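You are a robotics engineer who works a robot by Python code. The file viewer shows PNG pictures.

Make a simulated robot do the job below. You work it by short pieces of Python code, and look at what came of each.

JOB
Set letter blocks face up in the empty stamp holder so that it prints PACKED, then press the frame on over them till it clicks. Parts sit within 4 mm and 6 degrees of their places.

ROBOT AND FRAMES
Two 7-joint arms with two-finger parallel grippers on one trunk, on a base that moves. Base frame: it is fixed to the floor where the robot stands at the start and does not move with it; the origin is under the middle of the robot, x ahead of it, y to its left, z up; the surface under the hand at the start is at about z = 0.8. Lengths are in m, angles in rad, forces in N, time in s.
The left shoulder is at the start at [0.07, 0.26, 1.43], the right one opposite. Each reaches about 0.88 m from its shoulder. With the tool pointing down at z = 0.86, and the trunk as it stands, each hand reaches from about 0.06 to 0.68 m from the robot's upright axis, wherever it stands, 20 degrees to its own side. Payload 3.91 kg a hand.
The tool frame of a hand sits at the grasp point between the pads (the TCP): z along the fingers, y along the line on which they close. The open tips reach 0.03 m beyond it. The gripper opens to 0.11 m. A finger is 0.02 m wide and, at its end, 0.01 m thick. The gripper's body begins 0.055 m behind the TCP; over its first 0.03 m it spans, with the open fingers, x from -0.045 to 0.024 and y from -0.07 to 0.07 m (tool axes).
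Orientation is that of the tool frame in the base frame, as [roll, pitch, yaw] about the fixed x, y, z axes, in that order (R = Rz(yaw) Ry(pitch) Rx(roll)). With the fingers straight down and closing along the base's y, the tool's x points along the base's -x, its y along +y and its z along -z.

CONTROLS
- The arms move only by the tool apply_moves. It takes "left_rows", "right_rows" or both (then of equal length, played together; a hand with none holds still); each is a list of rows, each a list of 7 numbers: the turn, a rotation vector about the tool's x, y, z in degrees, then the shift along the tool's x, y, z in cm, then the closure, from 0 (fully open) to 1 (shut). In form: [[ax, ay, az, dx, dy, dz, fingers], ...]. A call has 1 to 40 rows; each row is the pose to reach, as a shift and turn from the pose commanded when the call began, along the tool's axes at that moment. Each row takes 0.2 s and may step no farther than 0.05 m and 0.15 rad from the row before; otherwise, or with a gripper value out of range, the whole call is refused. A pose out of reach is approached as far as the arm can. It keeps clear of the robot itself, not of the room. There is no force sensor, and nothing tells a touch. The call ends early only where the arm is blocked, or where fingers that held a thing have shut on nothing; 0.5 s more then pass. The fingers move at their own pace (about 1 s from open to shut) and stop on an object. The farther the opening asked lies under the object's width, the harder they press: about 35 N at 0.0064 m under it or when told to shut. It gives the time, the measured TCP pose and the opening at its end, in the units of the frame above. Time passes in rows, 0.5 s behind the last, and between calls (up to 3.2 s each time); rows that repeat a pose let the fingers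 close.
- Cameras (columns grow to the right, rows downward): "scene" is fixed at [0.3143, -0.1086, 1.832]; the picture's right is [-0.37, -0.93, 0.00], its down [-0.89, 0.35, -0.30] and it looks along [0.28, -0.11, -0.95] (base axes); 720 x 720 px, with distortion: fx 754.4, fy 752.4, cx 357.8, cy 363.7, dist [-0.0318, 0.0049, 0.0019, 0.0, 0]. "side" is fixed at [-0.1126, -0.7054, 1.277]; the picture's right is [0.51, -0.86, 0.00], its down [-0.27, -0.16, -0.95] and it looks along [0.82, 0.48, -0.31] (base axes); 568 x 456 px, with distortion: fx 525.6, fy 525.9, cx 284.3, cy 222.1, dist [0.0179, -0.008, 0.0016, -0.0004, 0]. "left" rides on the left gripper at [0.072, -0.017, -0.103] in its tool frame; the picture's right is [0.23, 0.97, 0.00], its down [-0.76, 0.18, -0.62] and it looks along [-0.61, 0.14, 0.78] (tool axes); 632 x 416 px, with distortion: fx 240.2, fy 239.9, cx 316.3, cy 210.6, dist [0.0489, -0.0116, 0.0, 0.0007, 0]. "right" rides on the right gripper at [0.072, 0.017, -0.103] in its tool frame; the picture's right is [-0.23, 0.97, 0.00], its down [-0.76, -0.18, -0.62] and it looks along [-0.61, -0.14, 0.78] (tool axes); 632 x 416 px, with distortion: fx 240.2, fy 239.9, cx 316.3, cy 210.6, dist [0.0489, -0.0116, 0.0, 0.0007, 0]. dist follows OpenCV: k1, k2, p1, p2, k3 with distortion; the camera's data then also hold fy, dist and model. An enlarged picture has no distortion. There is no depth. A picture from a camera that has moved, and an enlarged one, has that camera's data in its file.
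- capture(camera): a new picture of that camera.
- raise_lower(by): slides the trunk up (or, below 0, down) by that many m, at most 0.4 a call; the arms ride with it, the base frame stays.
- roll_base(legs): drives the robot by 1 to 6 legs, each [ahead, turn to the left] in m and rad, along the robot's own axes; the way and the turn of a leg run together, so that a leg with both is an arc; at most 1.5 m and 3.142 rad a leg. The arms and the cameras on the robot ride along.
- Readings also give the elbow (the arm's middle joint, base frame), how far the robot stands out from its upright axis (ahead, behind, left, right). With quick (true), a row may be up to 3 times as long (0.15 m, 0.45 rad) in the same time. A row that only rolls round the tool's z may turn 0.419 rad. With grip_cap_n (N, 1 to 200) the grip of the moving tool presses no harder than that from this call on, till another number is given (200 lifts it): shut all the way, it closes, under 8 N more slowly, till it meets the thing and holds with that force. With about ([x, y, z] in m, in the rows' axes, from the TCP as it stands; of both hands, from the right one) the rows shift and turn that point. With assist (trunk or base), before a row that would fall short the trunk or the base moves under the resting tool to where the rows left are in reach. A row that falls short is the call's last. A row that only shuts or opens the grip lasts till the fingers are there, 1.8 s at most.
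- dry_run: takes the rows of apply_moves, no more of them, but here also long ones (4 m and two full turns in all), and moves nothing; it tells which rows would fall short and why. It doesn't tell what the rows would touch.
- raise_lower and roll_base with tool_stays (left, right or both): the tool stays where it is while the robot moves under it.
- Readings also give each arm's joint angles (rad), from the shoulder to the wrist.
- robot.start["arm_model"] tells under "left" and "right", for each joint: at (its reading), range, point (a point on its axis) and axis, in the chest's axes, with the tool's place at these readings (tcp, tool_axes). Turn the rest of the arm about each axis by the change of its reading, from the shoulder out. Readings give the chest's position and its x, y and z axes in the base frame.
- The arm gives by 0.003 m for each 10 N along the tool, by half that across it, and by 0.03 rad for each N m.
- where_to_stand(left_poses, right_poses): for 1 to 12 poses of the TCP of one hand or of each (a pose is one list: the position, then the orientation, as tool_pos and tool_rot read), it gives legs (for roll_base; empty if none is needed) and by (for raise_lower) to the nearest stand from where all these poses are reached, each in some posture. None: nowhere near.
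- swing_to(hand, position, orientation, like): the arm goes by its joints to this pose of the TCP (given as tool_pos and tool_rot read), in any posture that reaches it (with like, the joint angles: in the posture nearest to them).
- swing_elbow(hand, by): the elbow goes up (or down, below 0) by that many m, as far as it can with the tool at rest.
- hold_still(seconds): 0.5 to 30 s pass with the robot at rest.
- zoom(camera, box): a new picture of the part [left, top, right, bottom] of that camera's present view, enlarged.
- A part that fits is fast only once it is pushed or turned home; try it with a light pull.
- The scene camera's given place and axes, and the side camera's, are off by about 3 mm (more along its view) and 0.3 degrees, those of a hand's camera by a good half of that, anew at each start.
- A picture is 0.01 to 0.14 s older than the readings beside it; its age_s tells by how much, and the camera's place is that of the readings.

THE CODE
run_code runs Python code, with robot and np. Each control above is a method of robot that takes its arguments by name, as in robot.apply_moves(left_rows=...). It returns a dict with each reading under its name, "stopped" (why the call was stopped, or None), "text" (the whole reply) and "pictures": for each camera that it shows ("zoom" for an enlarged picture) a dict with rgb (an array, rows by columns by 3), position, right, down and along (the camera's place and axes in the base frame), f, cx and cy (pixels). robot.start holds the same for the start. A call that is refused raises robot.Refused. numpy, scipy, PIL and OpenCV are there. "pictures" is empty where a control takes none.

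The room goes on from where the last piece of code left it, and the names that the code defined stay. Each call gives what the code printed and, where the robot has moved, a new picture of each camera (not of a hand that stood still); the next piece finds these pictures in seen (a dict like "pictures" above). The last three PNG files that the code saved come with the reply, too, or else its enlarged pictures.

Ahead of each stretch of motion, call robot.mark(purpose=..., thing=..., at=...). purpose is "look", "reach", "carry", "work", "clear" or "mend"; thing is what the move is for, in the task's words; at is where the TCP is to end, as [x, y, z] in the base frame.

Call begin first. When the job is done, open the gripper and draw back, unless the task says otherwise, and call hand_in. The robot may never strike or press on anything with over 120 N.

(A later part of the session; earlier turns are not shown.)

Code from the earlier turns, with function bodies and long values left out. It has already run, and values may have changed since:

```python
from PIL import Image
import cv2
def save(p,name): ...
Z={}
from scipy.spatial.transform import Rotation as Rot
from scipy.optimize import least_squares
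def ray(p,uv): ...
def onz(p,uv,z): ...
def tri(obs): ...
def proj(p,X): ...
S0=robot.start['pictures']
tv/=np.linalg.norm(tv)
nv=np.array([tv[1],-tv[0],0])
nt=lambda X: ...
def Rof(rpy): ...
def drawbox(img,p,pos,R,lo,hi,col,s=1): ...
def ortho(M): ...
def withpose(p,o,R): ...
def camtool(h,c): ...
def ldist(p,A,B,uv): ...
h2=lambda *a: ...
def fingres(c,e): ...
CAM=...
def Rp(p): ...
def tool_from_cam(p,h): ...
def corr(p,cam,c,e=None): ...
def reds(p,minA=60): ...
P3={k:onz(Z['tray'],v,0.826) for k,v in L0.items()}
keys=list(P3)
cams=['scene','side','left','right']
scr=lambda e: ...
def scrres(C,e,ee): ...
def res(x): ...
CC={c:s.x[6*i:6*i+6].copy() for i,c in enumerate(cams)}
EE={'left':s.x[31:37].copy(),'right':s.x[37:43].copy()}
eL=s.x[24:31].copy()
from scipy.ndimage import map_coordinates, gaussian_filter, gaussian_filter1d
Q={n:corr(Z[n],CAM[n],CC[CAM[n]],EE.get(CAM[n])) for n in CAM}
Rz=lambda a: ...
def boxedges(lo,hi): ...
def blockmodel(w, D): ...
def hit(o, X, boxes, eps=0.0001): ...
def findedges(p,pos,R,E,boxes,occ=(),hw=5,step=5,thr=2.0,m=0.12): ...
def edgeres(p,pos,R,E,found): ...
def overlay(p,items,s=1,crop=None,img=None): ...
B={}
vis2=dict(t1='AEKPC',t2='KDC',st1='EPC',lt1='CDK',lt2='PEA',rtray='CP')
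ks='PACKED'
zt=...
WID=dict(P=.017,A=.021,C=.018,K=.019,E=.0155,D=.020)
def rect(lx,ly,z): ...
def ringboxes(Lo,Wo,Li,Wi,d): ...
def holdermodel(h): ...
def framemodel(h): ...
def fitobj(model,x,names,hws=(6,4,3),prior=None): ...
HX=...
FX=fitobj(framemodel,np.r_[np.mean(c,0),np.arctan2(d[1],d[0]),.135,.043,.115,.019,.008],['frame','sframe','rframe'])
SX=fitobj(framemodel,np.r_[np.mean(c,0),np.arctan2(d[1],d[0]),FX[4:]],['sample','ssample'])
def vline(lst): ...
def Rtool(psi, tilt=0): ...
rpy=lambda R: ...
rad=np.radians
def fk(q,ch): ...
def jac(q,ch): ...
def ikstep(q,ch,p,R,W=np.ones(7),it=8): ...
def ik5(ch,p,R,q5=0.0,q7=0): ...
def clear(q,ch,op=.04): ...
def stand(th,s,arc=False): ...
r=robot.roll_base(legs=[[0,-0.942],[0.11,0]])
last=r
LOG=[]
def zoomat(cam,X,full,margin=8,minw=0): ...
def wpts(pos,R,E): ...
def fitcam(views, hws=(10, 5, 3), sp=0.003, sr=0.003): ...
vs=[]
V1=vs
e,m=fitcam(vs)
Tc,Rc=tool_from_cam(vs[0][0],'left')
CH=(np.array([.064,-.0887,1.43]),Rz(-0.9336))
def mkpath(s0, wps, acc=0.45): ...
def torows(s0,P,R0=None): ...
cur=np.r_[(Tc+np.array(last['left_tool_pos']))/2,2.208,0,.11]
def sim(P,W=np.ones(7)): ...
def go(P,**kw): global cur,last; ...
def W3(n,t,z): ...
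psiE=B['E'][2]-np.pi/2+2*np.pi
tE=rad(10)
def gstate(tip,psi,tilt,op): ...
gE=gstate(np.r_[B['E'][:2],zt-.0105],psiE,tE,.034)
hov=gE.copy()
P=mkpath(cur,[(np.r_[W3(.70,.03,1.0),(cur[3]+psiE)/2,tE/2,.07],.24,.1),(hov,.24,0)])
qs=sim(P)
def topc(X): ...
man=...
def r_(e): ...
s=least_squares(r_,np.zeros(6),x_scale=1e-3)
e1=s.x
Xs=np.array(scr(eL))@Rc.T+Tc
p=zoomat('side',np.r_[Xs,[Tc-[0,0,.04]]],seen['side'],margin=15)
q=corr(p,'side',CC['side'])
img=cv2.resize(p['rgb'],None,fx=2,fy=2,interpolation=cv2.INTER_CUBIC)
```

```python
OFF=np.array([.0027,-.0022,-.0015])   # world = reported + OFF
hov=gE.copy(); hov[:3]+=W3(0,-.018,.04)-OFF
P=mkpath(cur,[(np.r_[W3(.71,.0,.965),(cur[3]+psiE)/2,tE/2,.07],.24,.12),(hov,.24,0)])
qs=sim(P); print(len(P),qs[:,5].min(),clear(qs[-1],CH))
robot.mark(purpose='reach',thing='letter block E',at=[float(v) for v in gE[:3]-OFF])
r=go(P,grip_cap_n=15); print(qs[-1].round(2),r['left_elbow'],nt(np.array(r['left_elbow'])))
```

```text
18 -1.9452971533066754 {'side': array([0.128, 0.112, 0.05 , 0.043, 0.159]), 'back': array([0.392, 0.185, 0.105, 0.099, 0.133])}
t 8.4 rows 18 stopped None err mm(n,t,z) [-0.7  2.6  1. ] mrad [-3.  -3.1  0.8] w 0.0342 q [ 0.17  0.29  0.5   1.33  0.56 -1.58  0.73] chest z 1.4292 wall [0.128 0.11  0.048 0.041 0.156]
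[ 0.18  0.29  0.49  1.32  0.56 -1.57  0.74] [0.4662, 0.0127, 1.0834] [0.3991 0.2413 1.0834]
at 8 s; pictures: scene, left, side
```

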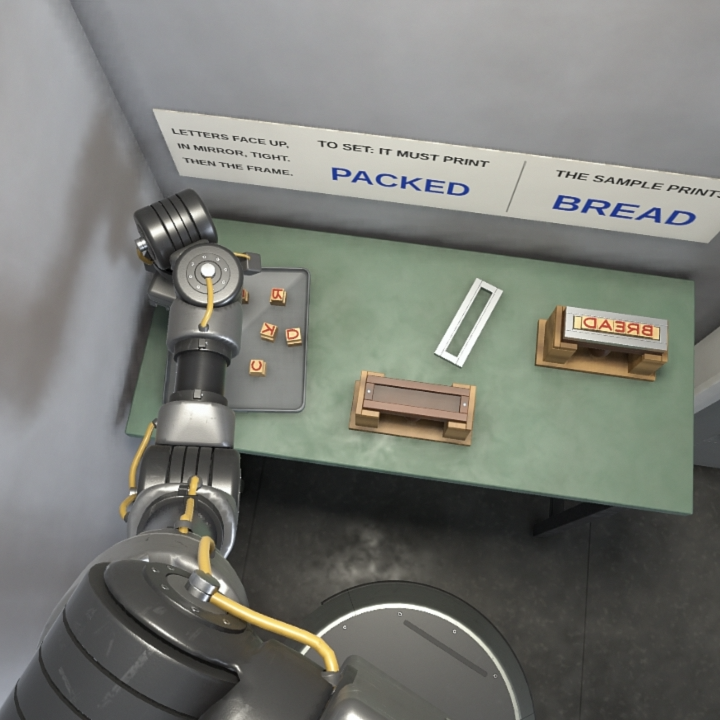

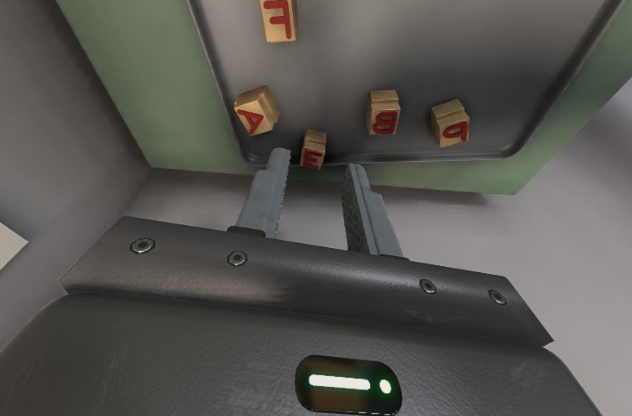

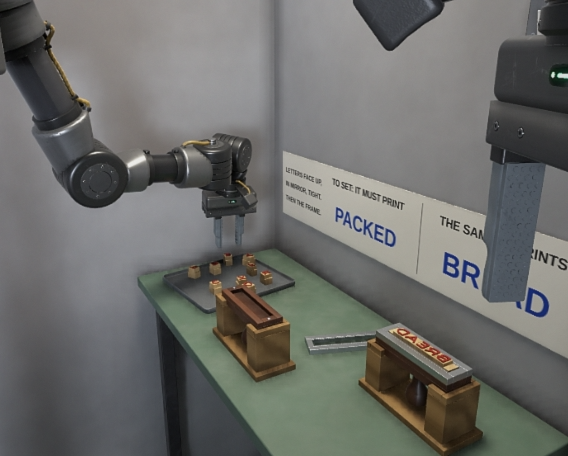

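```python
DD=np.array([.0169,.0219,.0085,.022])
def bitem(k,pos=None,R=None):
    return (np.r_[B[k][:2],zt] if pos is None else pos,Rz(B[k][2]) if R is None else R,*blockmodel(WID[k]-.0001,DD))
def coarse(p,item,rng=45):
    # image shift that best lays the model's visible edges on gradients
    pos,R,E,bx=item; im=gaussian_filter(p['rgb'].astype(float),(1.2,1.2,0)); gx=np.gradient(im,axis=1);gy=np.gradient(im,axis=0); U=[];N=[]
    for a,b in E:
        X=a+np.linspace(.1,.9,max(4,int(np.linalg.norm(b-a)/.002)))[:,None]*(b-a); v=~hit(R.T@(p['position']-pos),X,bx); u=proj(p,X@R.T+pos); d=u[-1]-u[0]; d/=np.linalg.norm(d)
        U+=list(u[v]);N+=[[-d[1],d[0]]]*v.sum()
    U=np.round(U).astype(int);N=np.array(N);H_,W_=im.shape[:2];best=(-1,None)
    for dy in range(-rng,rng+1,2):
        for dx in range(-rng,rng+1,2):
            x=U[:,0]+dx;y=U[:,1]+dy;ok=(x>=0)&(x<W_)&(y>=0)&(y<H_)
            g=np.linalg.norm(gx[y[ok],x[ok]]*N[ok,:1]+gy[y[ok],x[ok]]*N[ok,1:],axis=1); sc_=np.minimum(g,10).sum()
            if sc_>best[0]: best=(sc_,np.array([dx,dy]))
    return best[1]
HIST=[]
def locate(items,occ=(),names='abc',zoomX=None,show=True,rng=45):
    # true tool pose in the scene's frame, from the hand camera
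    T0=(cur[:3]+OFF,Rtool(cur[3],cur[4])); vs=[]
    full=dict(last['pictures']['left']); Tr=tool_from_cam(full,'left'); T0=(T0[0],ortho(Tr[1]+Rof(last['left_tool_rot']))); full['T']=T0; full=corr(full,'left',CC['left'])
    for i,it in enumerate(items):
        p=zoomat('left',wpts(*it[:3]) if zoomX is None or zoomX[i] is None else zoomX[i],full); p['T']=T0; vs.append((p,*it,occ))
    sh=[coarse(corr(v[0],'left',CC['left']),v[1:5],rng) for v in vs]
    cs=[v[1] if zoomX is None or zoomX[i] is None else np.mean(zoomX[i],0) for i,v in enumerate(vs)]
    u0=[proj(corr(v[0],'left',CC['left']),c)[0]+d for v,d,c in zip(vs,sh,cs)]
    sg=np.array([.005,.005,.0015,.0015,.0015,.004])
    e=least_squares(lambda e:np.concatenate([(proj(corr(v[0],'left',CC['left'],e),c)[0]-u)/2 for v,u,c in zip(vs,u0,cs)]+[e/sg]),np.zeros(6),x_scale=1e-3).x
    for hw in (6,4,3):
        F=[findedges(corr(v[0],'left',CC['left'],e),*v[1:5],occ=v[5],hw=hw,thr=1.2) for v in vs]
        s=least_squares(lambda e:np.concatenate([np.tanh(edgeres(corr(v[0],'left',CC['left'],e),*v[1:4],f)/2.0) for v,f in zip(vs,F)]+[e/sg]),e,x_scale=1e-3); e=s.x
    Tt=(T0[0]+e[:3],Rot.from_rotvec(e[3:]).as_matrix()@T0[1])
    print('shift',sh,'true-cmd mm',(nt(Tt[0]-cur[:3])*1000).round(2),'mrad',(nt(Rot.from_matrix(Tt[1]@Rtool(cur[3],cur[4]).T).as_rotvec())*1000).round(1),'true-camread',(nt(Tt[0]-Tr[0])*1000).round(2),'res',np.median(abs(s.fun)).round(2)*2)
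    HIST.append((cur.copy(),Tt,vs,F))
    if show:
        for n,v in zip(names,vs): Image.fromarray(overlay(corr(v[0],'left',CC['left'],e),[(*v[1:5],(0,255,255))],1.6)).save(n+'.png')
    return Tt
Tt=locate([bitem(k) for k in 'EAP'])
```

```text
Traceback (most recent call last):
  File "code19", line 39, in <module>
    Tt=locate([bitem(k) for k in 'EAP'])
  File "code19", line 22, in locate
    full=dict(last['pictures']['left']); Tr=tool_from_cam(full,'left'); T0=(T0[0],ortho(Tr[1]+Rof(last['left_tool_rot']))); full['T']=T0; full=corr(full,'left',CC['left'])
              ~~~~~~~~~~~~~~~~^^^^^^^^
KeyError: 'left'
at 8 s; pictures: none, as the robot has not moved
```

```python
_locate=locate
def snap():
    last['pictures']['left']=robot.capture(camera='left')['pictures']['left']
def locate(*a,**k):
    snap(); return _locate(*a,**k)
Tt=locate([bitem(k) for k in 'EAP'])
```

```text
shift [array([-27, -35]), array([-27, -39]), array([-25, -39])] true-cmd mm [0.03 2.38 1.67] mrad [-4.7 -2.9 -1.8] true-camread [0.3  0.29 1.09] res 0.64
at 8 s; pictures: a.png, b.png, c.png
```

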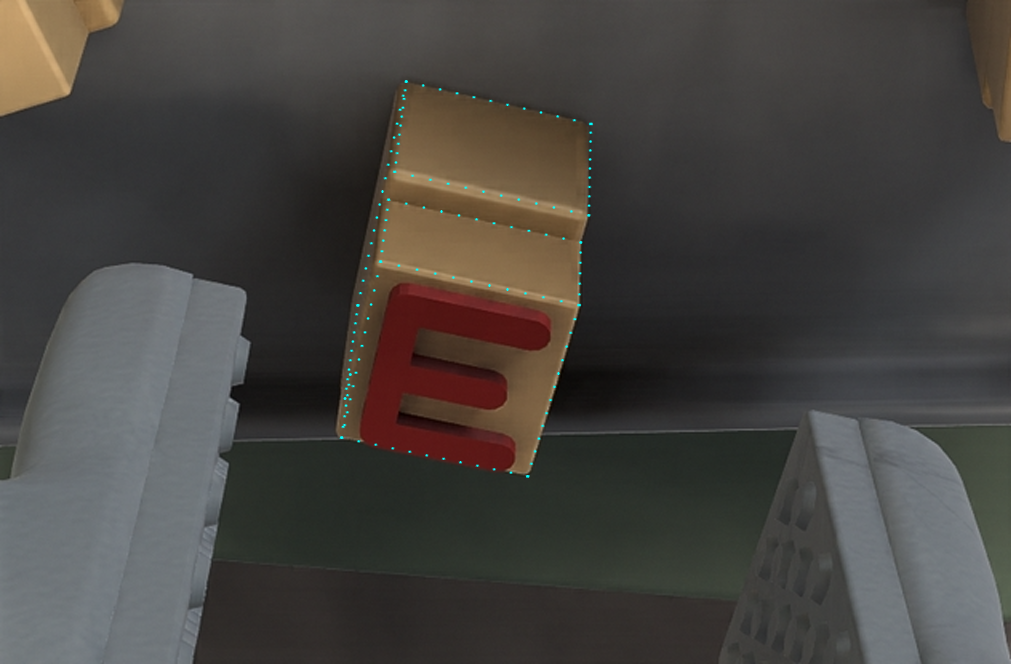

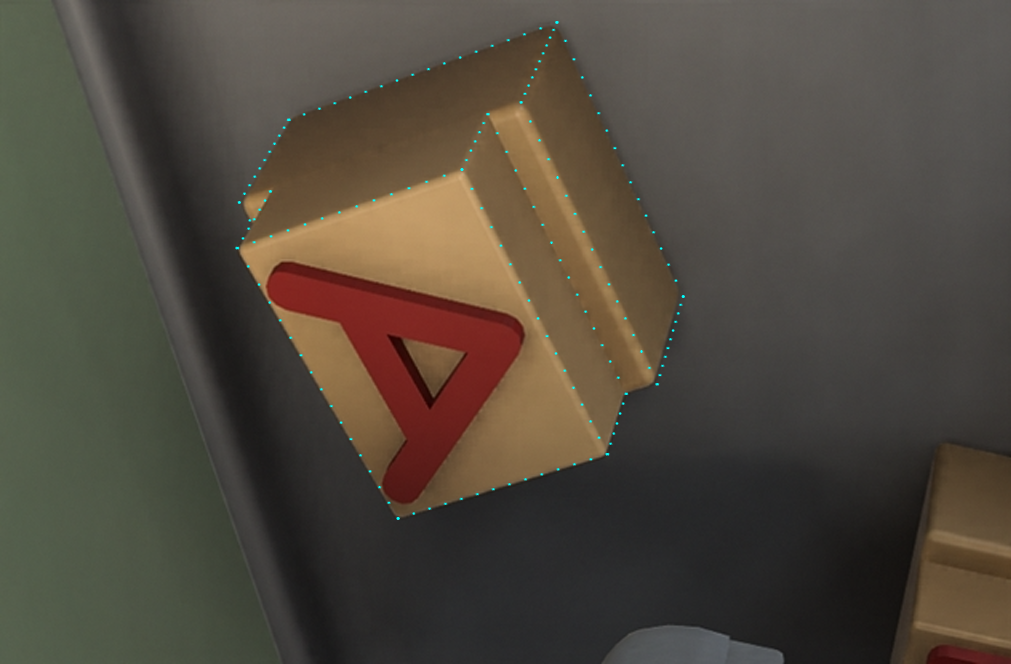

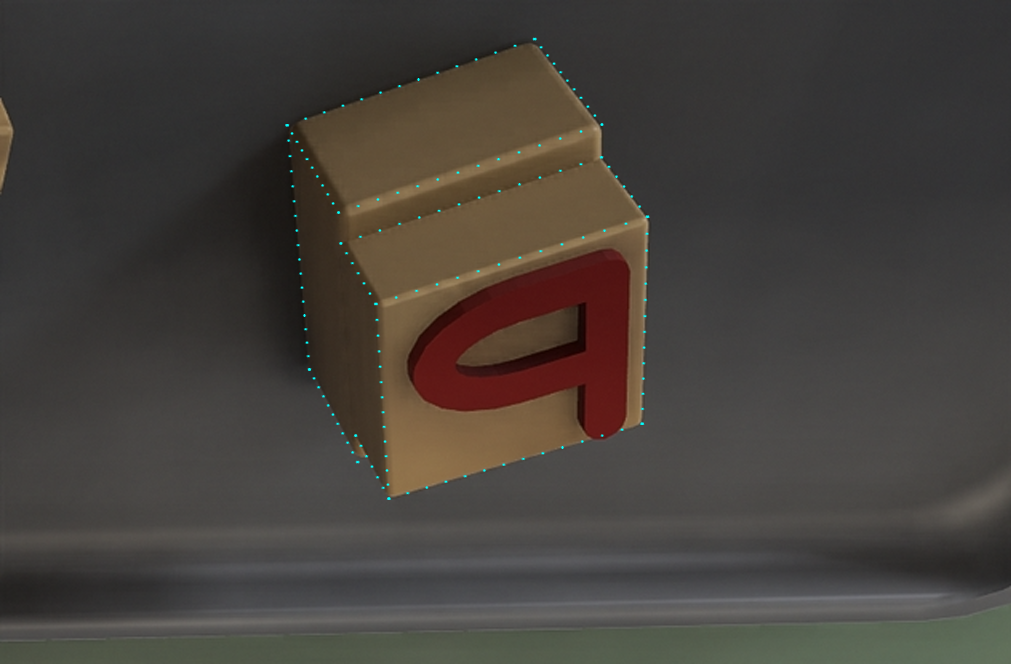

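```python
OFF=Tt[0]-cur[:3]
def descend(g,h=.022,v=.08):
    a=g.copy();a[2]+=h
    P=mkpath(cur,[(a,.12,.012,.008),(g,v,0)]); c=g.copy();c[5]=0
    return np.r_[P,[g],[c]]
g=gE.copy(); g[:3]-=OFF
robot.mark(purpose='reach',thing='letter block E',at=[float(v) for v in g[:3]])
P=descend(g); r=go(P)
def fingerboxes(op): return [((-.01,op/2,-.05),(.01,op/2+.011,.03)),((-.01,-op/2-.011,-.05),(.01,-op/2,.03)),((-.01,op/2,-.05),(.01,op/2+.016,.0)),((-.01,-op/2-.016,-.05),(.01,-op/2,.0)),((-.023,-.062,-.11),(.023,.062,-.054))]
def held(model,pos,R,op,name='a',sg=np.array([.003,.001,.002,.01,.03,.01]),rng=25):
    # pose of the held thing in the tool frame
    snap(); I=(np.zeros(3),np.eye(3)); full=dict(last['pictures']['left']); full['T']=I; full=corr(full,'left',CC['left'])
    E,bx=model; p=zoomat('left',wpts(pos,R,E),full); p['T']=I; q=corr(p,'left',CC['left']); occ=[(*I,fingerboxes(op))]
    d=coarse(q,(pos,R,E,bx),rng); u0=proj(q,pos)[0]+d
    ps=lambda e:(pos+e[:3],Rot.from_rotvec(e[3:]).as_matrix()@R)
    e=least_squares(lambda e:np.r_[(proj(q,pos+e[:3])[0]-u0)/2,e/sg],np.zeros(6),x_scale=1e-3).x
    for hw in (8,5,3):
        F=findedges(q,*ps(e),E,bx,occ=occ,hw=hw,thr=1.2)
        s=least_squares(lambda e:np.r_[np.tanh(edgeres(q,*ps(e),E,F)/2),e/sg],e,x_scale=1e-3); e=s.x
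    print('held: shift',d,'dev mm',(e[:3]*1000).round(2),'deg',np.degrees(e[3:]).round(2),'pos',(ps(e)[0]*1000).round(2),'res',np.median(abs(s.fun)).round(2)*2)
    Image.fromarray(overlay(q,[(*ps(e),E,bx,(0,255,255))],1.6)).save(name+'.png')
    return ps(e)
Rg=Rtool(gE[3],gE[4]); it=bitem('E')
hb=held(it[2:],Rg.T@(it[0]-gE[:3]),Rg.T@it[1],r['left_gripper_width'])
p=zoomat('side',wpts(*it[:3]),seen['side']); Image.fromarray(overlay(corr(p,'side',CC['side']),[(*it,(0,255,255))],2)).save('b.png')
```

```text
t 10.9 rows 6 stopped None err mm(n,t,z) [-0.1  2.1 -0. ] mrad [-0.9 -2.4  2. ] w 0.0156 q [ 0.24  0.26  0.61  1.13  0.49 -1.39  0.7 ] chest z 1.4292 wall [0.143 0.108 0.035 0.028 0.144]
held: shift [-1 25] dev mm [-0.72 -0.21 -4.25] deg [-0.15 -1.65  0.1 ] pos [-2.55 -0.21 15.41] res 0.4
at 11 s; pictures: scene, left, side, a.png, b.png
```

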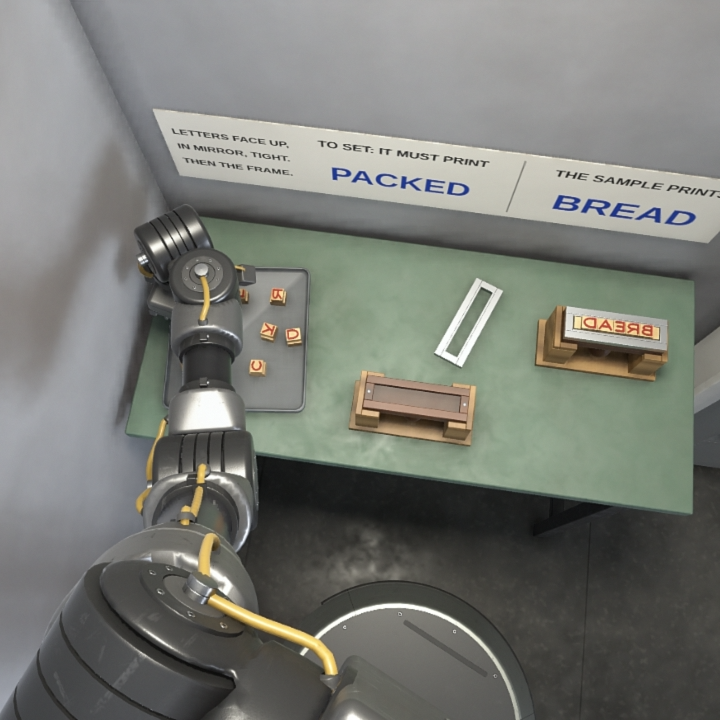

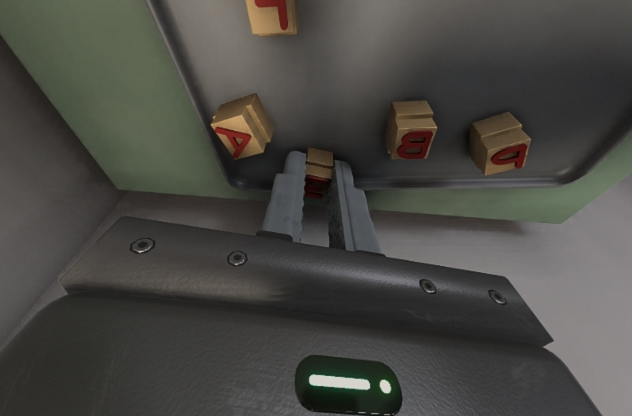

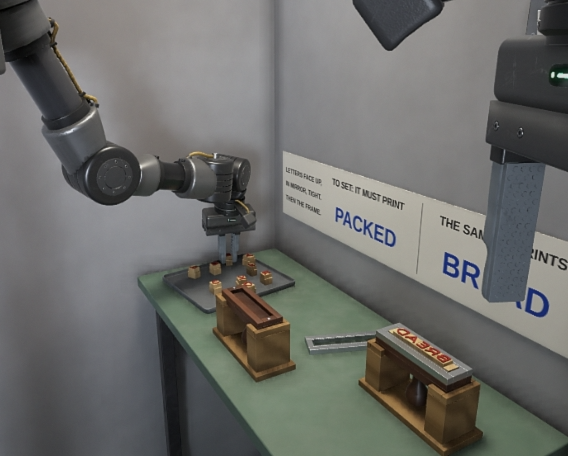

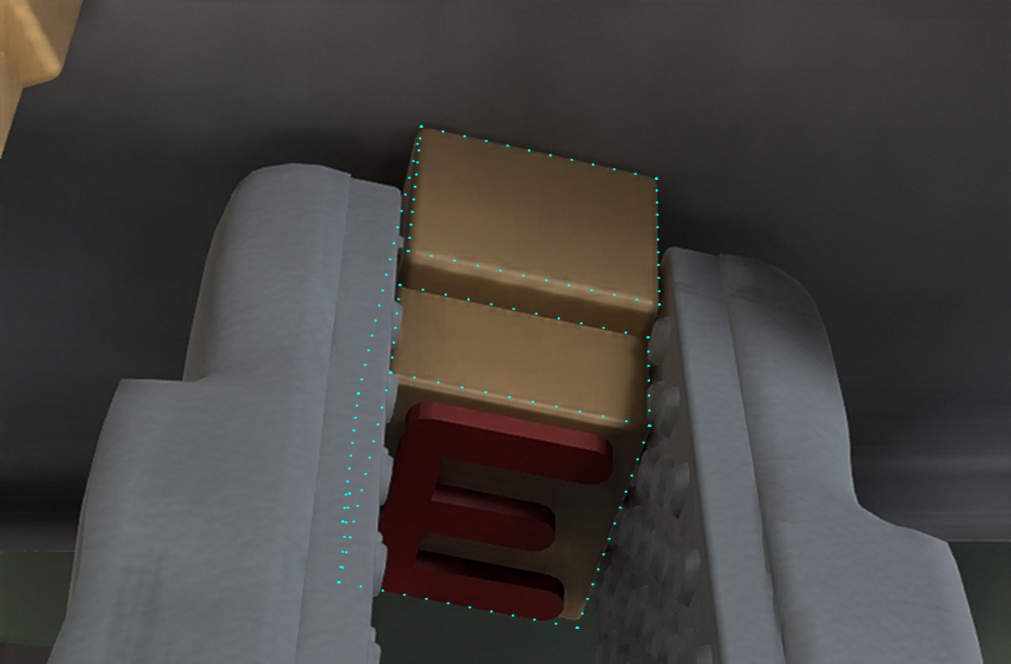

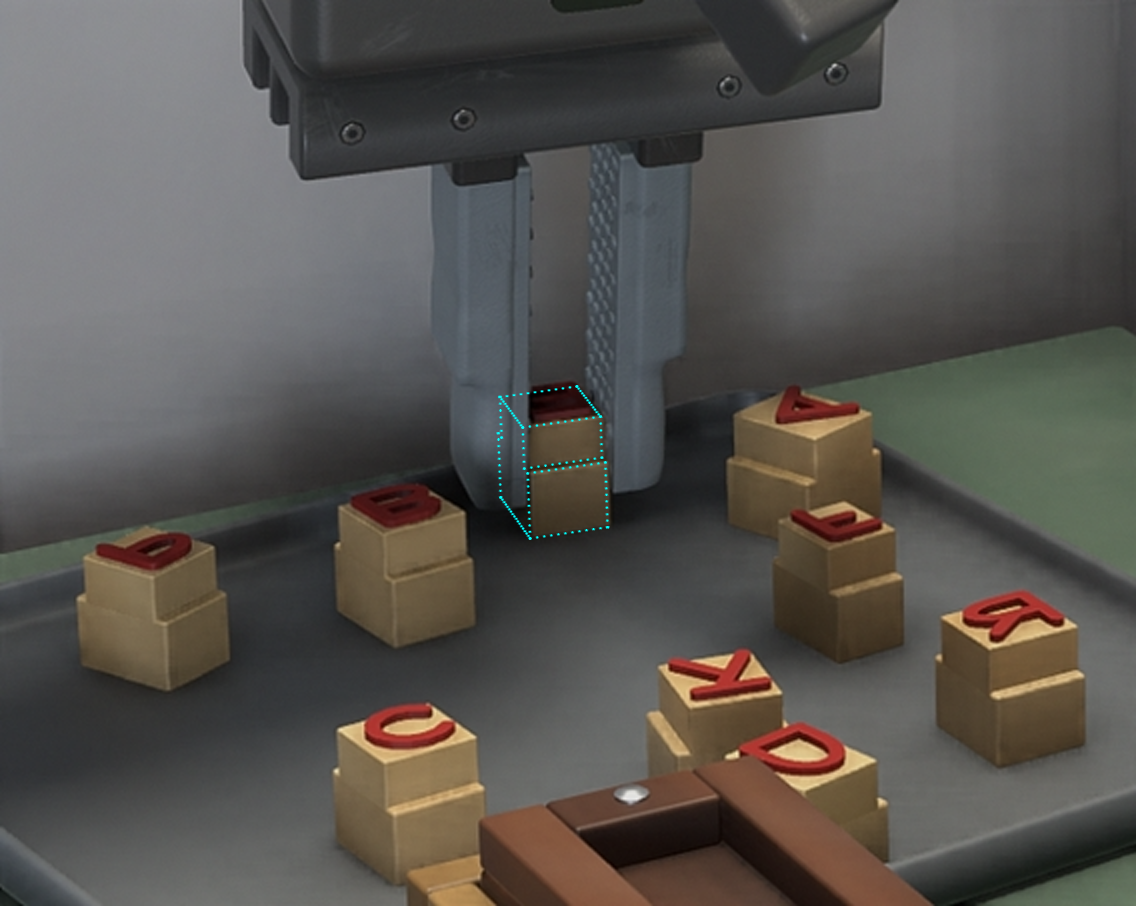

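```python
Z['gL4']=p; CAM['gL4']='side'
Tt=locate([bitem(k) for k in 'AP'],show=False)
I3=(np.zeros(3),np.eye(3))
full=dict(last['pictures']['left']); full['T']=I3; full=corr(full,'left',CC['left'])
pf4=zoomat('left',np.array([[.01,-.015,.03],[.01,.015,.03],[.01,0,-.01]]),full)
def padmodel(op,e):
    w=op/2+e[0];hx=.01+e[1];z=.03; E=[]
    for s in(-1,1):
        E+=[([hx,s*w,z],[hx,s*w,-.02]),([-hx,s*w,z],[-hx,s*w,-.02]),([hx,s*w,z],[-hx,s*w,z]),([hx,s*w,z],[hx,s*(w+.003),z])]
    return np.array(E),[((-hx,w,-.05),(hx,w+.01,z)),((-hx,-w-.01,-.05),(hx,-w,z)),((-.023,-.062,-.11),(.023,.062,-.054))]
Z['lf1']['T']=Z['lf2']['T']=I3
pf3=dict(HIST[0][2][0][0]);pf3['T']=I3;pf4['T']=I3
handf=[(Z['lf1'],.1099),(Z['lf2'],.1099),(pf3,.0342),(pf4,.0156)]
base={2:(Tc+e1[:3],Rot.from_rotvec(e1[3:]).as_matrix()@Rc),3:HIST[0][1],4:HIST[1][1]}
Rread={2:Rc,3:HIST[0][2][0][0]['T'][1],4:HIST[1][2][0][0]['T'][1]}
scr2={2:('gL2',.1099,[(473.5,124.5),(516,152),(634,227),(688.5,262)]),4:('gL4',.0156,[(351.5,133),(463.5,118.5),(729,86.5),(835.5,73)])}
N0=43+3*len(keys)
xb=np.r_[np.concatenate([CC[c] for c in cams]),eL,EE['left'],EE['right'],np.array([P3[k] for k in keys]).ravel(),np.zeros(18),zt,np.concatenate([B[k][:3] for k in ks]),SX[:4],FX[:4]]
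def unpack(x):
    C={c:x[6*i:6*i+6] for i,c in enumerate(cams)}; y=x[N0:]
    TP={j:(base[j][0]+y[6*i:6*i+3],Rot.from_rotvec(y[6*i+3:6*i+6]).as_matrix()@base[j][1]) for i,j in enumerate((2,3,4))}
    BB={k:(np.r_[y[19+3*i:21+3*i],y[18]],Rz(y[21+3*i])) for i,k in enumerate(ks)}
    return C,x[24:31],{'left':x[31:37],'right':x[37:43]},TP,BB,y[37:41],y[41:45]
BM={k:blockmodel(WID[k]-.00015,np.array([.01685,.02185,.0085,.0219])) for k in ks}; FM=framemodel([.1345,.0432,.1155,.0192,.009])
def wT(p,T): q=dict(p);q['T']=T;return q
for p_ in [Z[n] for n in CAM]+[h[0] for h in handf]+[v[0] for v in V1]+[v[0] for h in HIST for v in h[2]]:
    p_['_g']=[gaussian_filter(p_['rgb'][...,i].astype(float),0.6) for i in range(3)]
def views(x):
    C,e,ee,TP,BB,sx,fx=unpack(x); V=[]
    for n in vis2:
        q=corr(Z[n],CAM[n],C[CAM[n]],ee.get(CAM[n]))
        V+=[(q,*BB[k],*BM[k]) for k in vis2[n]]
    for j,h in zip((3,4),HIST):
        for k,v in zip('EAP'[j-3:],h[2]): V.append((corr(wT(v[0],TP[j]),'left',C['left']),*BB[k],*BM[k]))
    for X,v,ns in ((sx,V1[0],['sample','ssample']),(fx,V1[1],['frame2','sframe','rframe'])):
        V.append((corr(wT(v[0],TP[2]),'left',C['left']),X[:3],Rz(X[3]),*FM))
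        V+=[(corr(Z[n],CAM[n],C[CAM[n]],ee.get(CAM[n])),X[:3],Rz(X[3]),*FM) for n in ns]
    for p,op in handf: V.append((corr(p,'left',C['left']),*I3,*padmodel(op,e)))
    for j,(n,op,_) in scr2.items(): V.append((corr(Z[n],'side',C['side']),*TP[j],*padmodel(op,e)))
    return V
def resall(x,F):
    C,e,ee,TP,BB,sx,fx=unpack(x); r=[res(x[:N0]),[e[2]/.00005]]
    for j,(n,op,uv) in scr2.items(): r.append(((proj(corr(Z[n],'side',C['side']),np.array(scr(e))@TP[j][1].T+TP[j][0])-h2(*uv))/.7).ravel())
    for j in TP: r.append(Rot.from_matrix(TP[j][1]@Rread[j].T).as_rotvec()/.003)
    for v,f in zip(views(x),F): r.append(np.tanh(edgeres(*v[:4],f)/1.5)*.6)
    return np.concatenate(r)
import time; t0=time.time()
for hw in (4,3):
    F=[findedges(*v,hw=hw,thr=1.2,step=8) for v in views(xb)]
    s=least_squares(resall,xb,args=(F,),x_scale=1e-3,loss='soft_l1',f_scale=1.5,max_nfev=5); xb=s.x; print(time.time()-t0,s.cost)
sd_=np.sqrt(np.diag(np.linalg.inv(s.jac.T@s.jac)))*1000
C,e,ee,TP,BB,sx,fx=unpack(xb)
for i,c in enumerate(cams): print(c,C[c]*1000,sd_[6*i:6*i+6])
print(e*1000,ee)
for j in TP: print(j,nt(TP[j][0]-base[j][0])*1000)
for k in ks: print(k,nt(BB[k][0]-np.r_[B[k][:2],zt])*1000)
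V=views(xb)
for n,i in zip('abc',(-1,-2,-3)): Image.fromarray(overlay(V[i][0],[(*V[i][1:],(0,255,255))],2)).save(n+'.png')
```

```text
shift [array([-1, 27]), array([ 1, 29])] true-cmd mm [ 0.27  0.55 -0.56] mrad [-1.6 -2.8  2.5] true-camread [-0.16 -0.21 -1.08] res 0.66
5.716257810592651 156.72021712886465
11.219932079315186 137.6690856991697
scene [ 2.6633  2.08   -1.3991  0.445   1.0894  3.3116] [0.8382 0.7614 0.7529 0.8453 1.0598 1.0295]
side [ 3.1276  0.0646  0.6283 -0.0917 -0.3147 -0.4223] [0.9559 0.9512 1.0288 0.9314 1.0664 1.0896]
left [-0.4778  0.0308  0.3353 -1.7302  1.4029  1.4738] [0.1347 0.0993 0.1774 0.6272 1.0797 0.7042]
right [ 1.2604 -1.5604 -2.1247  0.1051  0.5134  1.1178] [0.8339 0.6783 0.6874 1.5462 1.9329 1.3812]
[ 0.7297 -0.2462 -0.0111  3.0775 -2.0215 45.9818 25.2354] {'left': array([ 0.    ,  0.0002, -0.    , -0.0001, -0.0003, -0.0002]), 'right': array([-0.0001, -0.0002,  0.    ,  0.    ,  0.0001, -0.0001])}
2 [-0.058   0.1985  0.1944]
3 [-0.4591  0.3395  0.0745]
4 [-0.5954  0.3371  0.0668]
P [-0.5971 -0.3593  1.1267]
A [-0.7127 -0.3733  1.1267]
C [-0.5893 -0.3347  1.1267]
K [-0.6297 -0.3296  1.1267]
E [-0.7337 -0.4282  1.1267]
D [-0.6074 -0.3164  1.1267]
at 11 s; pictures: a.png, b.png, c.png
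```

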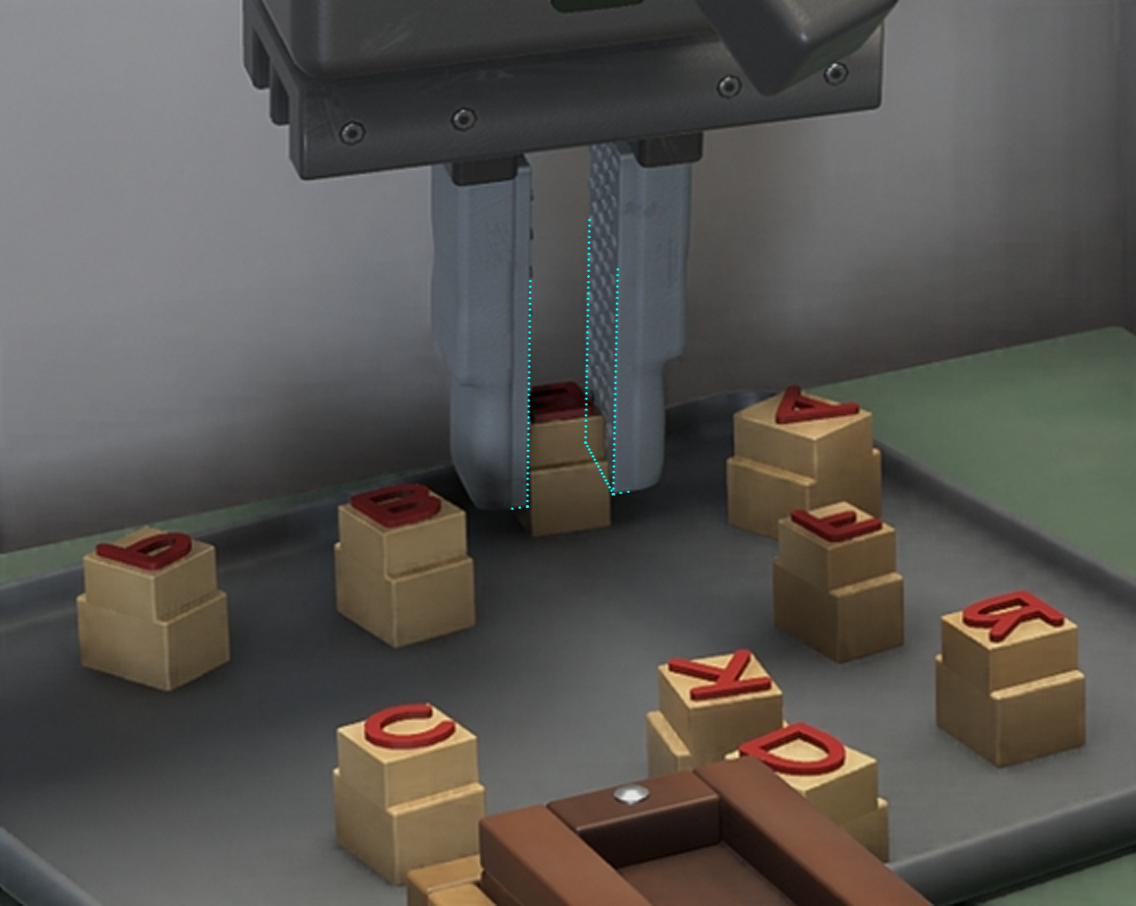

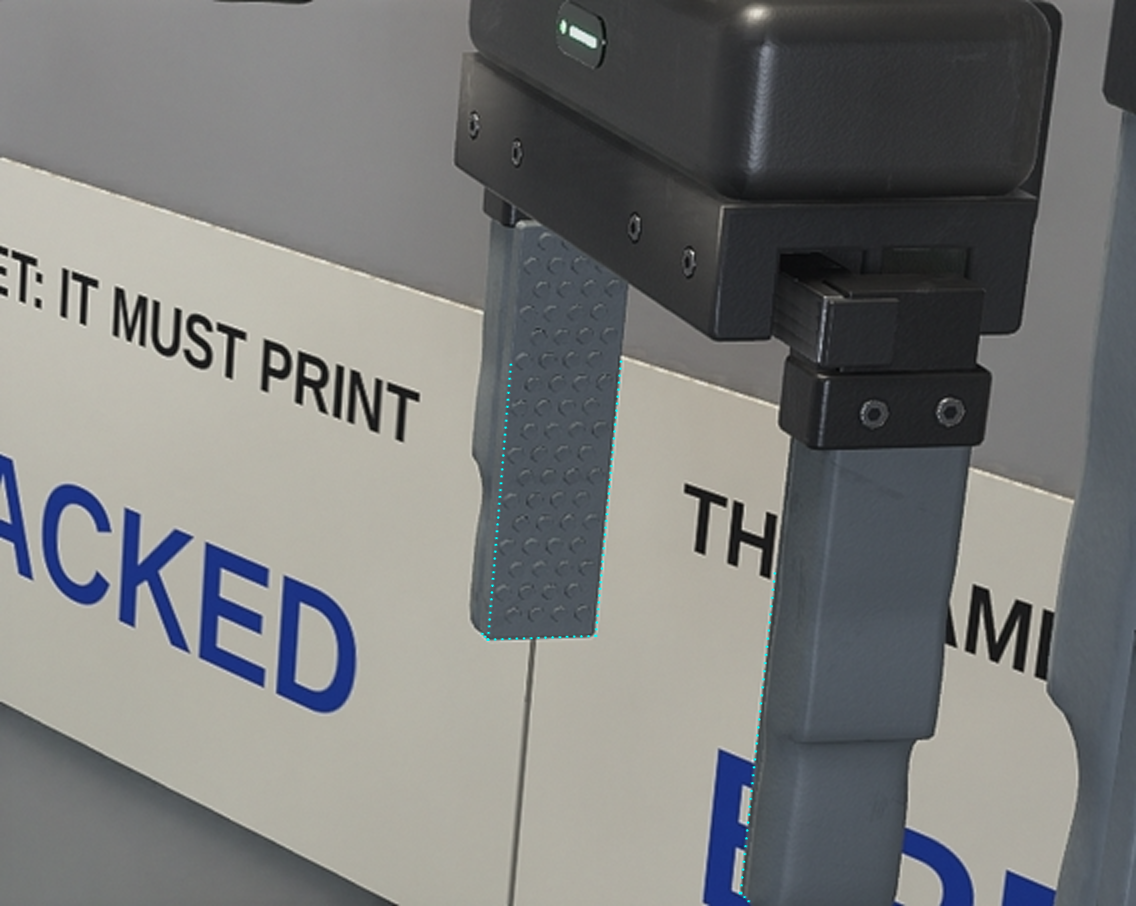

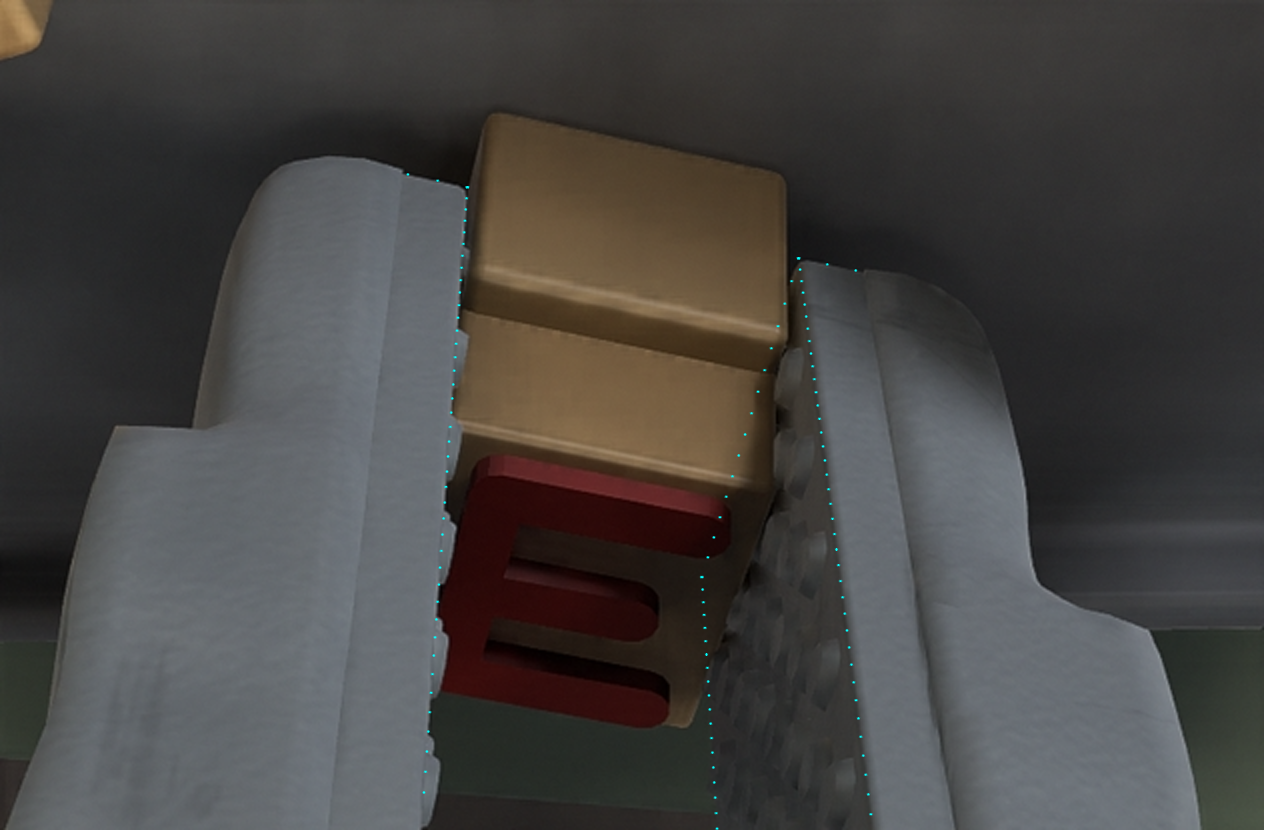

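```python
CC={c:C[c].copy() for c in cams}; EE={k:v.copy() for k,v in ee.items()}; eL=e.copy()
zt=float(BB['A'][0][2])
for i,k in enumerate(ks): B[k][:3]=xb[N0+19+3*i:N0+22+3*i]
SX[:4]=sx;FX[:4]=fx
Q={n:corr(Z[n],CAM[n],CC[CAM[n]],EE.get(CAM[n])) for n in CAM}
HX=fitobj(holdermodel,HX,['h6','sh6','rholder'])
st_=[xb[43+3*keys.index(k):46+3*keys.index(k)] for k in('sL','sR')]; print('studs',nt(st_[0]),nt(st_[1]),nt((st_[0]+st_[1])/2),np.degrees(np.arctan2(*(st_[1]-st_[0])[[1,0]])),np.linalg.norm(st_[1]-st_[0]),'sample',SX[2],'frame',FX[2],zt)
it=bitem('E'); pos=TP[4][1].T@(it[0]-TP[4][0]); print(pos); pos[1]=0
hb=held(BM['E'],pos,Rg.T@it[1],.0156,sg=np.array([.002,.0005,.0003,.003,.005,.003]))
q=Q['h6']
Rh=Rz(HX[3])
def rectify(q,org,R,xr,yr,res=1e-4,z=0):
    xs=np.arange(xr[0],xr[1],res);ys=np.arange(yr[1],yr[0],-res);G=np.stack(np.meshgrid(xs,ys),-1).reshape(-1,2)
    U=proj(q,np.c_[G,np.full(len(G),z)]@R.T+org).reshape(len(ys),len(xs),2).astype(np.float32)
    return cv2.remap(q['rgb'],U[...,0],U[...,1],cv2.INTER_CUBIC)
Image.fromarray(np.vstack([rectify(Q[n],HX[:3],Rh,(-.075,.075),(-.025,.025)) for n in('h6','rholder')])).save('b.png')
```

```text
[ 0.5238 -0.2687  0.8875] [0.5881 0.0251 0.8875] -119.42617076058006 [135.0782  43.3248 114.3552  23.6511   7.4765] 0.4193347903161554
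studs [0.5876 0.0877 0.8879] [ 0.5879 -0.0374  0.8885] [0.5878 0.0252 0.8882] -119.49270996627602 0.12509577332532923 sample 0.8975006551269985 frame 0.8089973124074572 0.8260558372951825
[-0.0034  0.0005  0.0166]
held: shift [1 1] dev mm [ 0.37 -0.   -0.97] deg [0.   0.44 0.01] pos [-3.02 -0.   15.62] res 0.8
at 11 s; pictures: a.png, b.png
```

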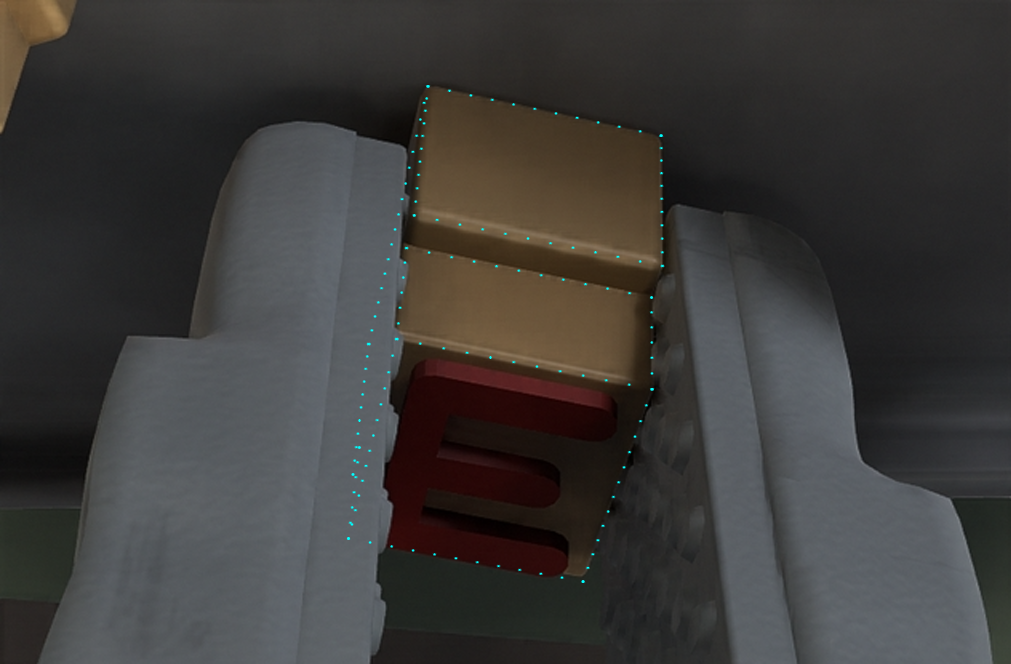

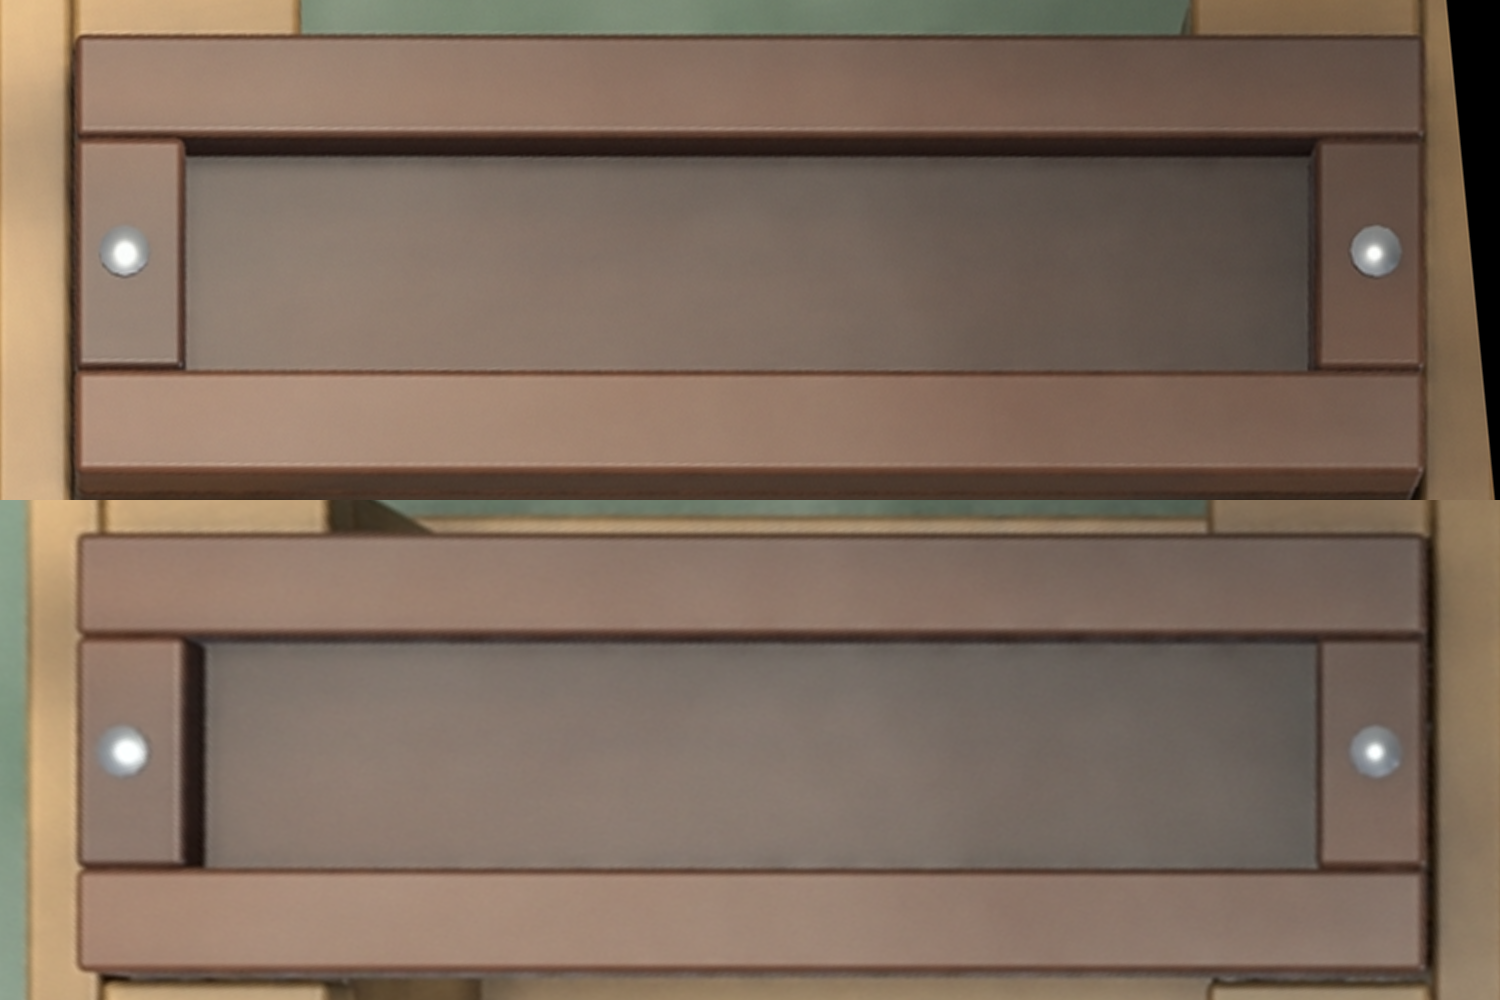

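```python
HX[4:]=[.1348,.0433,.1138,.0234,.0072]; HX[:3]+=-.0001*nv; HX[3]=rad(-119.47); Rh=Rz(HX[3]); HM=holdermodel(HX[4:])
def Hpt(x,y,z): return HX[:3]+Rh@np.array([x,y,z])
def toolfor(top,psi,tilt,op=0): return np.r_[top-Rtool(psi,tilt)@hb[0],psi,tilt,op]
def carry(tg,up=.065,over=.028):
    a=cur.copy();a[2]+=up; b=tg.copy();b[2]+=over
    return mkpath(cur,[(a,.16,up-.03,.06),(b,.24,.05,over-.012),(tg,.06,0)])
psiH=HX[3]+2*np.pi
tg=toolfor(Hpt(-.026,0,.022+.005),psiH-np.pi/2,tE); OFF=W3(.001,0,-.0005); tg[:3]-=OFF
P=carry(tg); qs=sim(P); print(len(P),qs[:,5].min(),qs[-1].round(2),min(clear(q,CH)['side'].min() for q in qs))
d=robot.dry_run(left_rows=torows(cur,P))['text']; print(d)
if 'every' in d:
    robot.mark(purpose='carry',thing='letter block E',at=[float(v) for v in tg[:3]-[0,0,.011]])
    r=go(P)
```

```text
15 -1.8076269167834347 [-0.08  0.14 -0.15  1.97  0.22 -1.73  0.38] 0.028
every row is in reach
t 14.3 rows 15 stopped None err mm(n,t,z) [-0.5  2.3  2.4] mrad [ 2.6 -1.5  3.2] w 0.0155 q [-0.08  0.14 -0.14  1.98  0.21 -1.74  0.39] chest z 1.4292 wall [0.158 0.31  0.319 0.324 0.379]
at 14 s; pictures: scene, left, side
```

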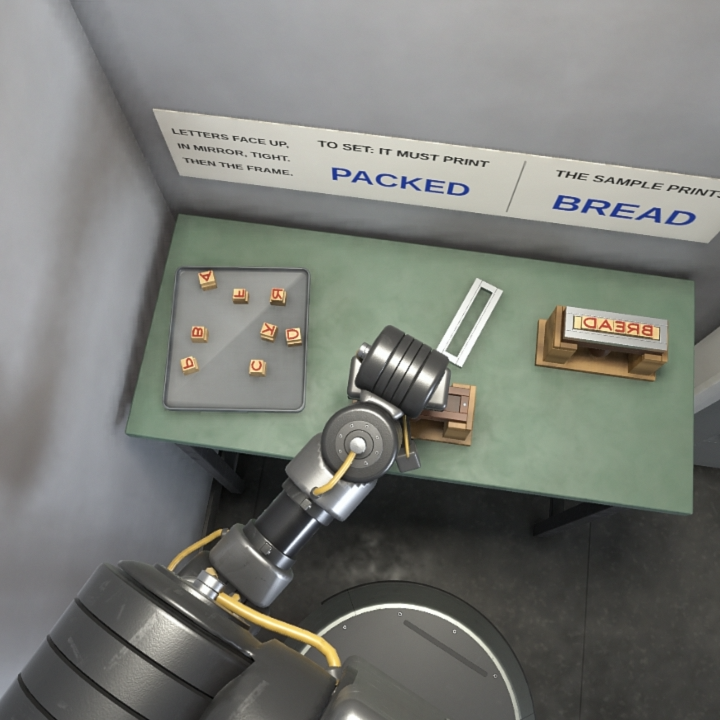

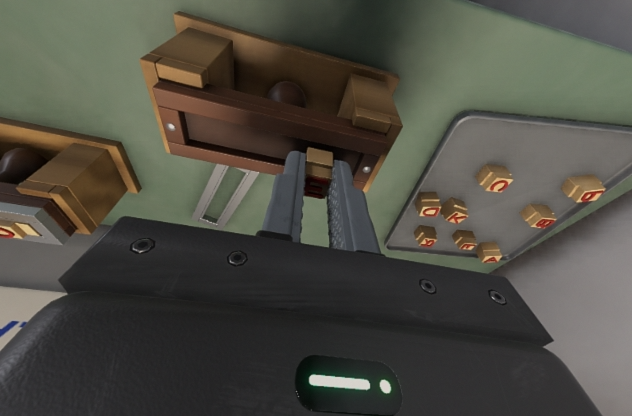

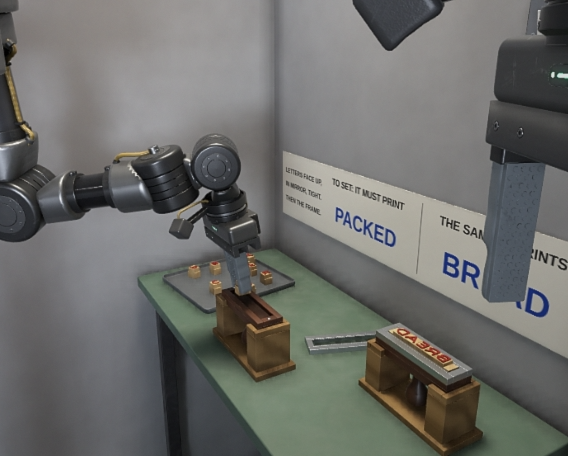

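```python
hb=held(BM['E'],*hb,.0155,sg=np.array([.001,.0005,.0002,.003,.005,.003]),name='x')
OFF=np.array(last['left_tool_pos'])-cur[:3]
def occs(k=None):
    T=(cur[:3]+OFF,Rtool(cur[3],cur[4])); o=[(*T,[(np.array(a)-.0015,np.array(b)+.0015) for a,b in fingerboxes(last['left_gripper_width'])])]
    if k: o.append((T[0]+T[1]@hb[0],T[1]@hb[1],[(np.array(a)-.0015,np.array(b)+.0015) for a,b in BM[k][1]]))
    return o+[(*v,[(np.array(a)-.0005,np.array(b)+[.0005,.0005,.0015]) for a,b in BM[kk][1]]) for kk,v in PL.items()]
PL={}
def hbox(x0,x1): return np.array([Hpt(x,y,0) for x in(x0,x1) for y in(-.023,.023)])
HI=(HX[:3],Rh,*HM)
Tt=locate([HI,HI],occ=occs('E'),zoomX=[hbox(-.069,-.01),hbox(.0,.069)])
def report(k,Tt):
    bp,bR=Tt[0]+Tt[1]@hb[0],Tt[1]@hb[1]
    print('block top in holder mm',(Rh.T@(bp-HX[:3])*1000).round(2),'bottom',(Rh.T@(bp-bR[:,2]*.022-HX[:3])*1000).round(2),'deg',np.degrees(Rot.from_matrix(Rh.T@bR).as_rotvec()).round(2)); return bp,bR
def sideview(items,X,name='c',s=2):
    p=corr(zoomat('side',X,corr(S0['side'],'side',CC['side'])),'side',CC['side']); Image.fromarray(overlay(p,items,s)).save(name+'.png'); return p
bp,bR=report('E',Tt)
p=sideview([(bp,bR,*BM['E'],(0,255,255)),(*Tt,*padmodel(.0155,eL),(255,255,0))],np.array([bp,bp-[0,0,.03]]))
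```

```text
held: shift [1 1] dev mm [ 0.15 -0.09 -0.4 ] deg [0.05 0.11 0.01] pos [-2.87 -0.1  15.22] res 0.66
shift [array([7, 1]), array([5, 1])] true-cmd mm [-0.28  1.23  2.14] mrad [ 3.5 -1.6  1.9] true-camread [-0.72 -0.47  0.49] res 0.64
block top in holder mm [-27.21  -1.47  30.01] bottom [-27.27  -1.65   8.01] deg [-0.46  0.16  0.49]
at 14 s; pictures: a.png, b.png, c.png
```

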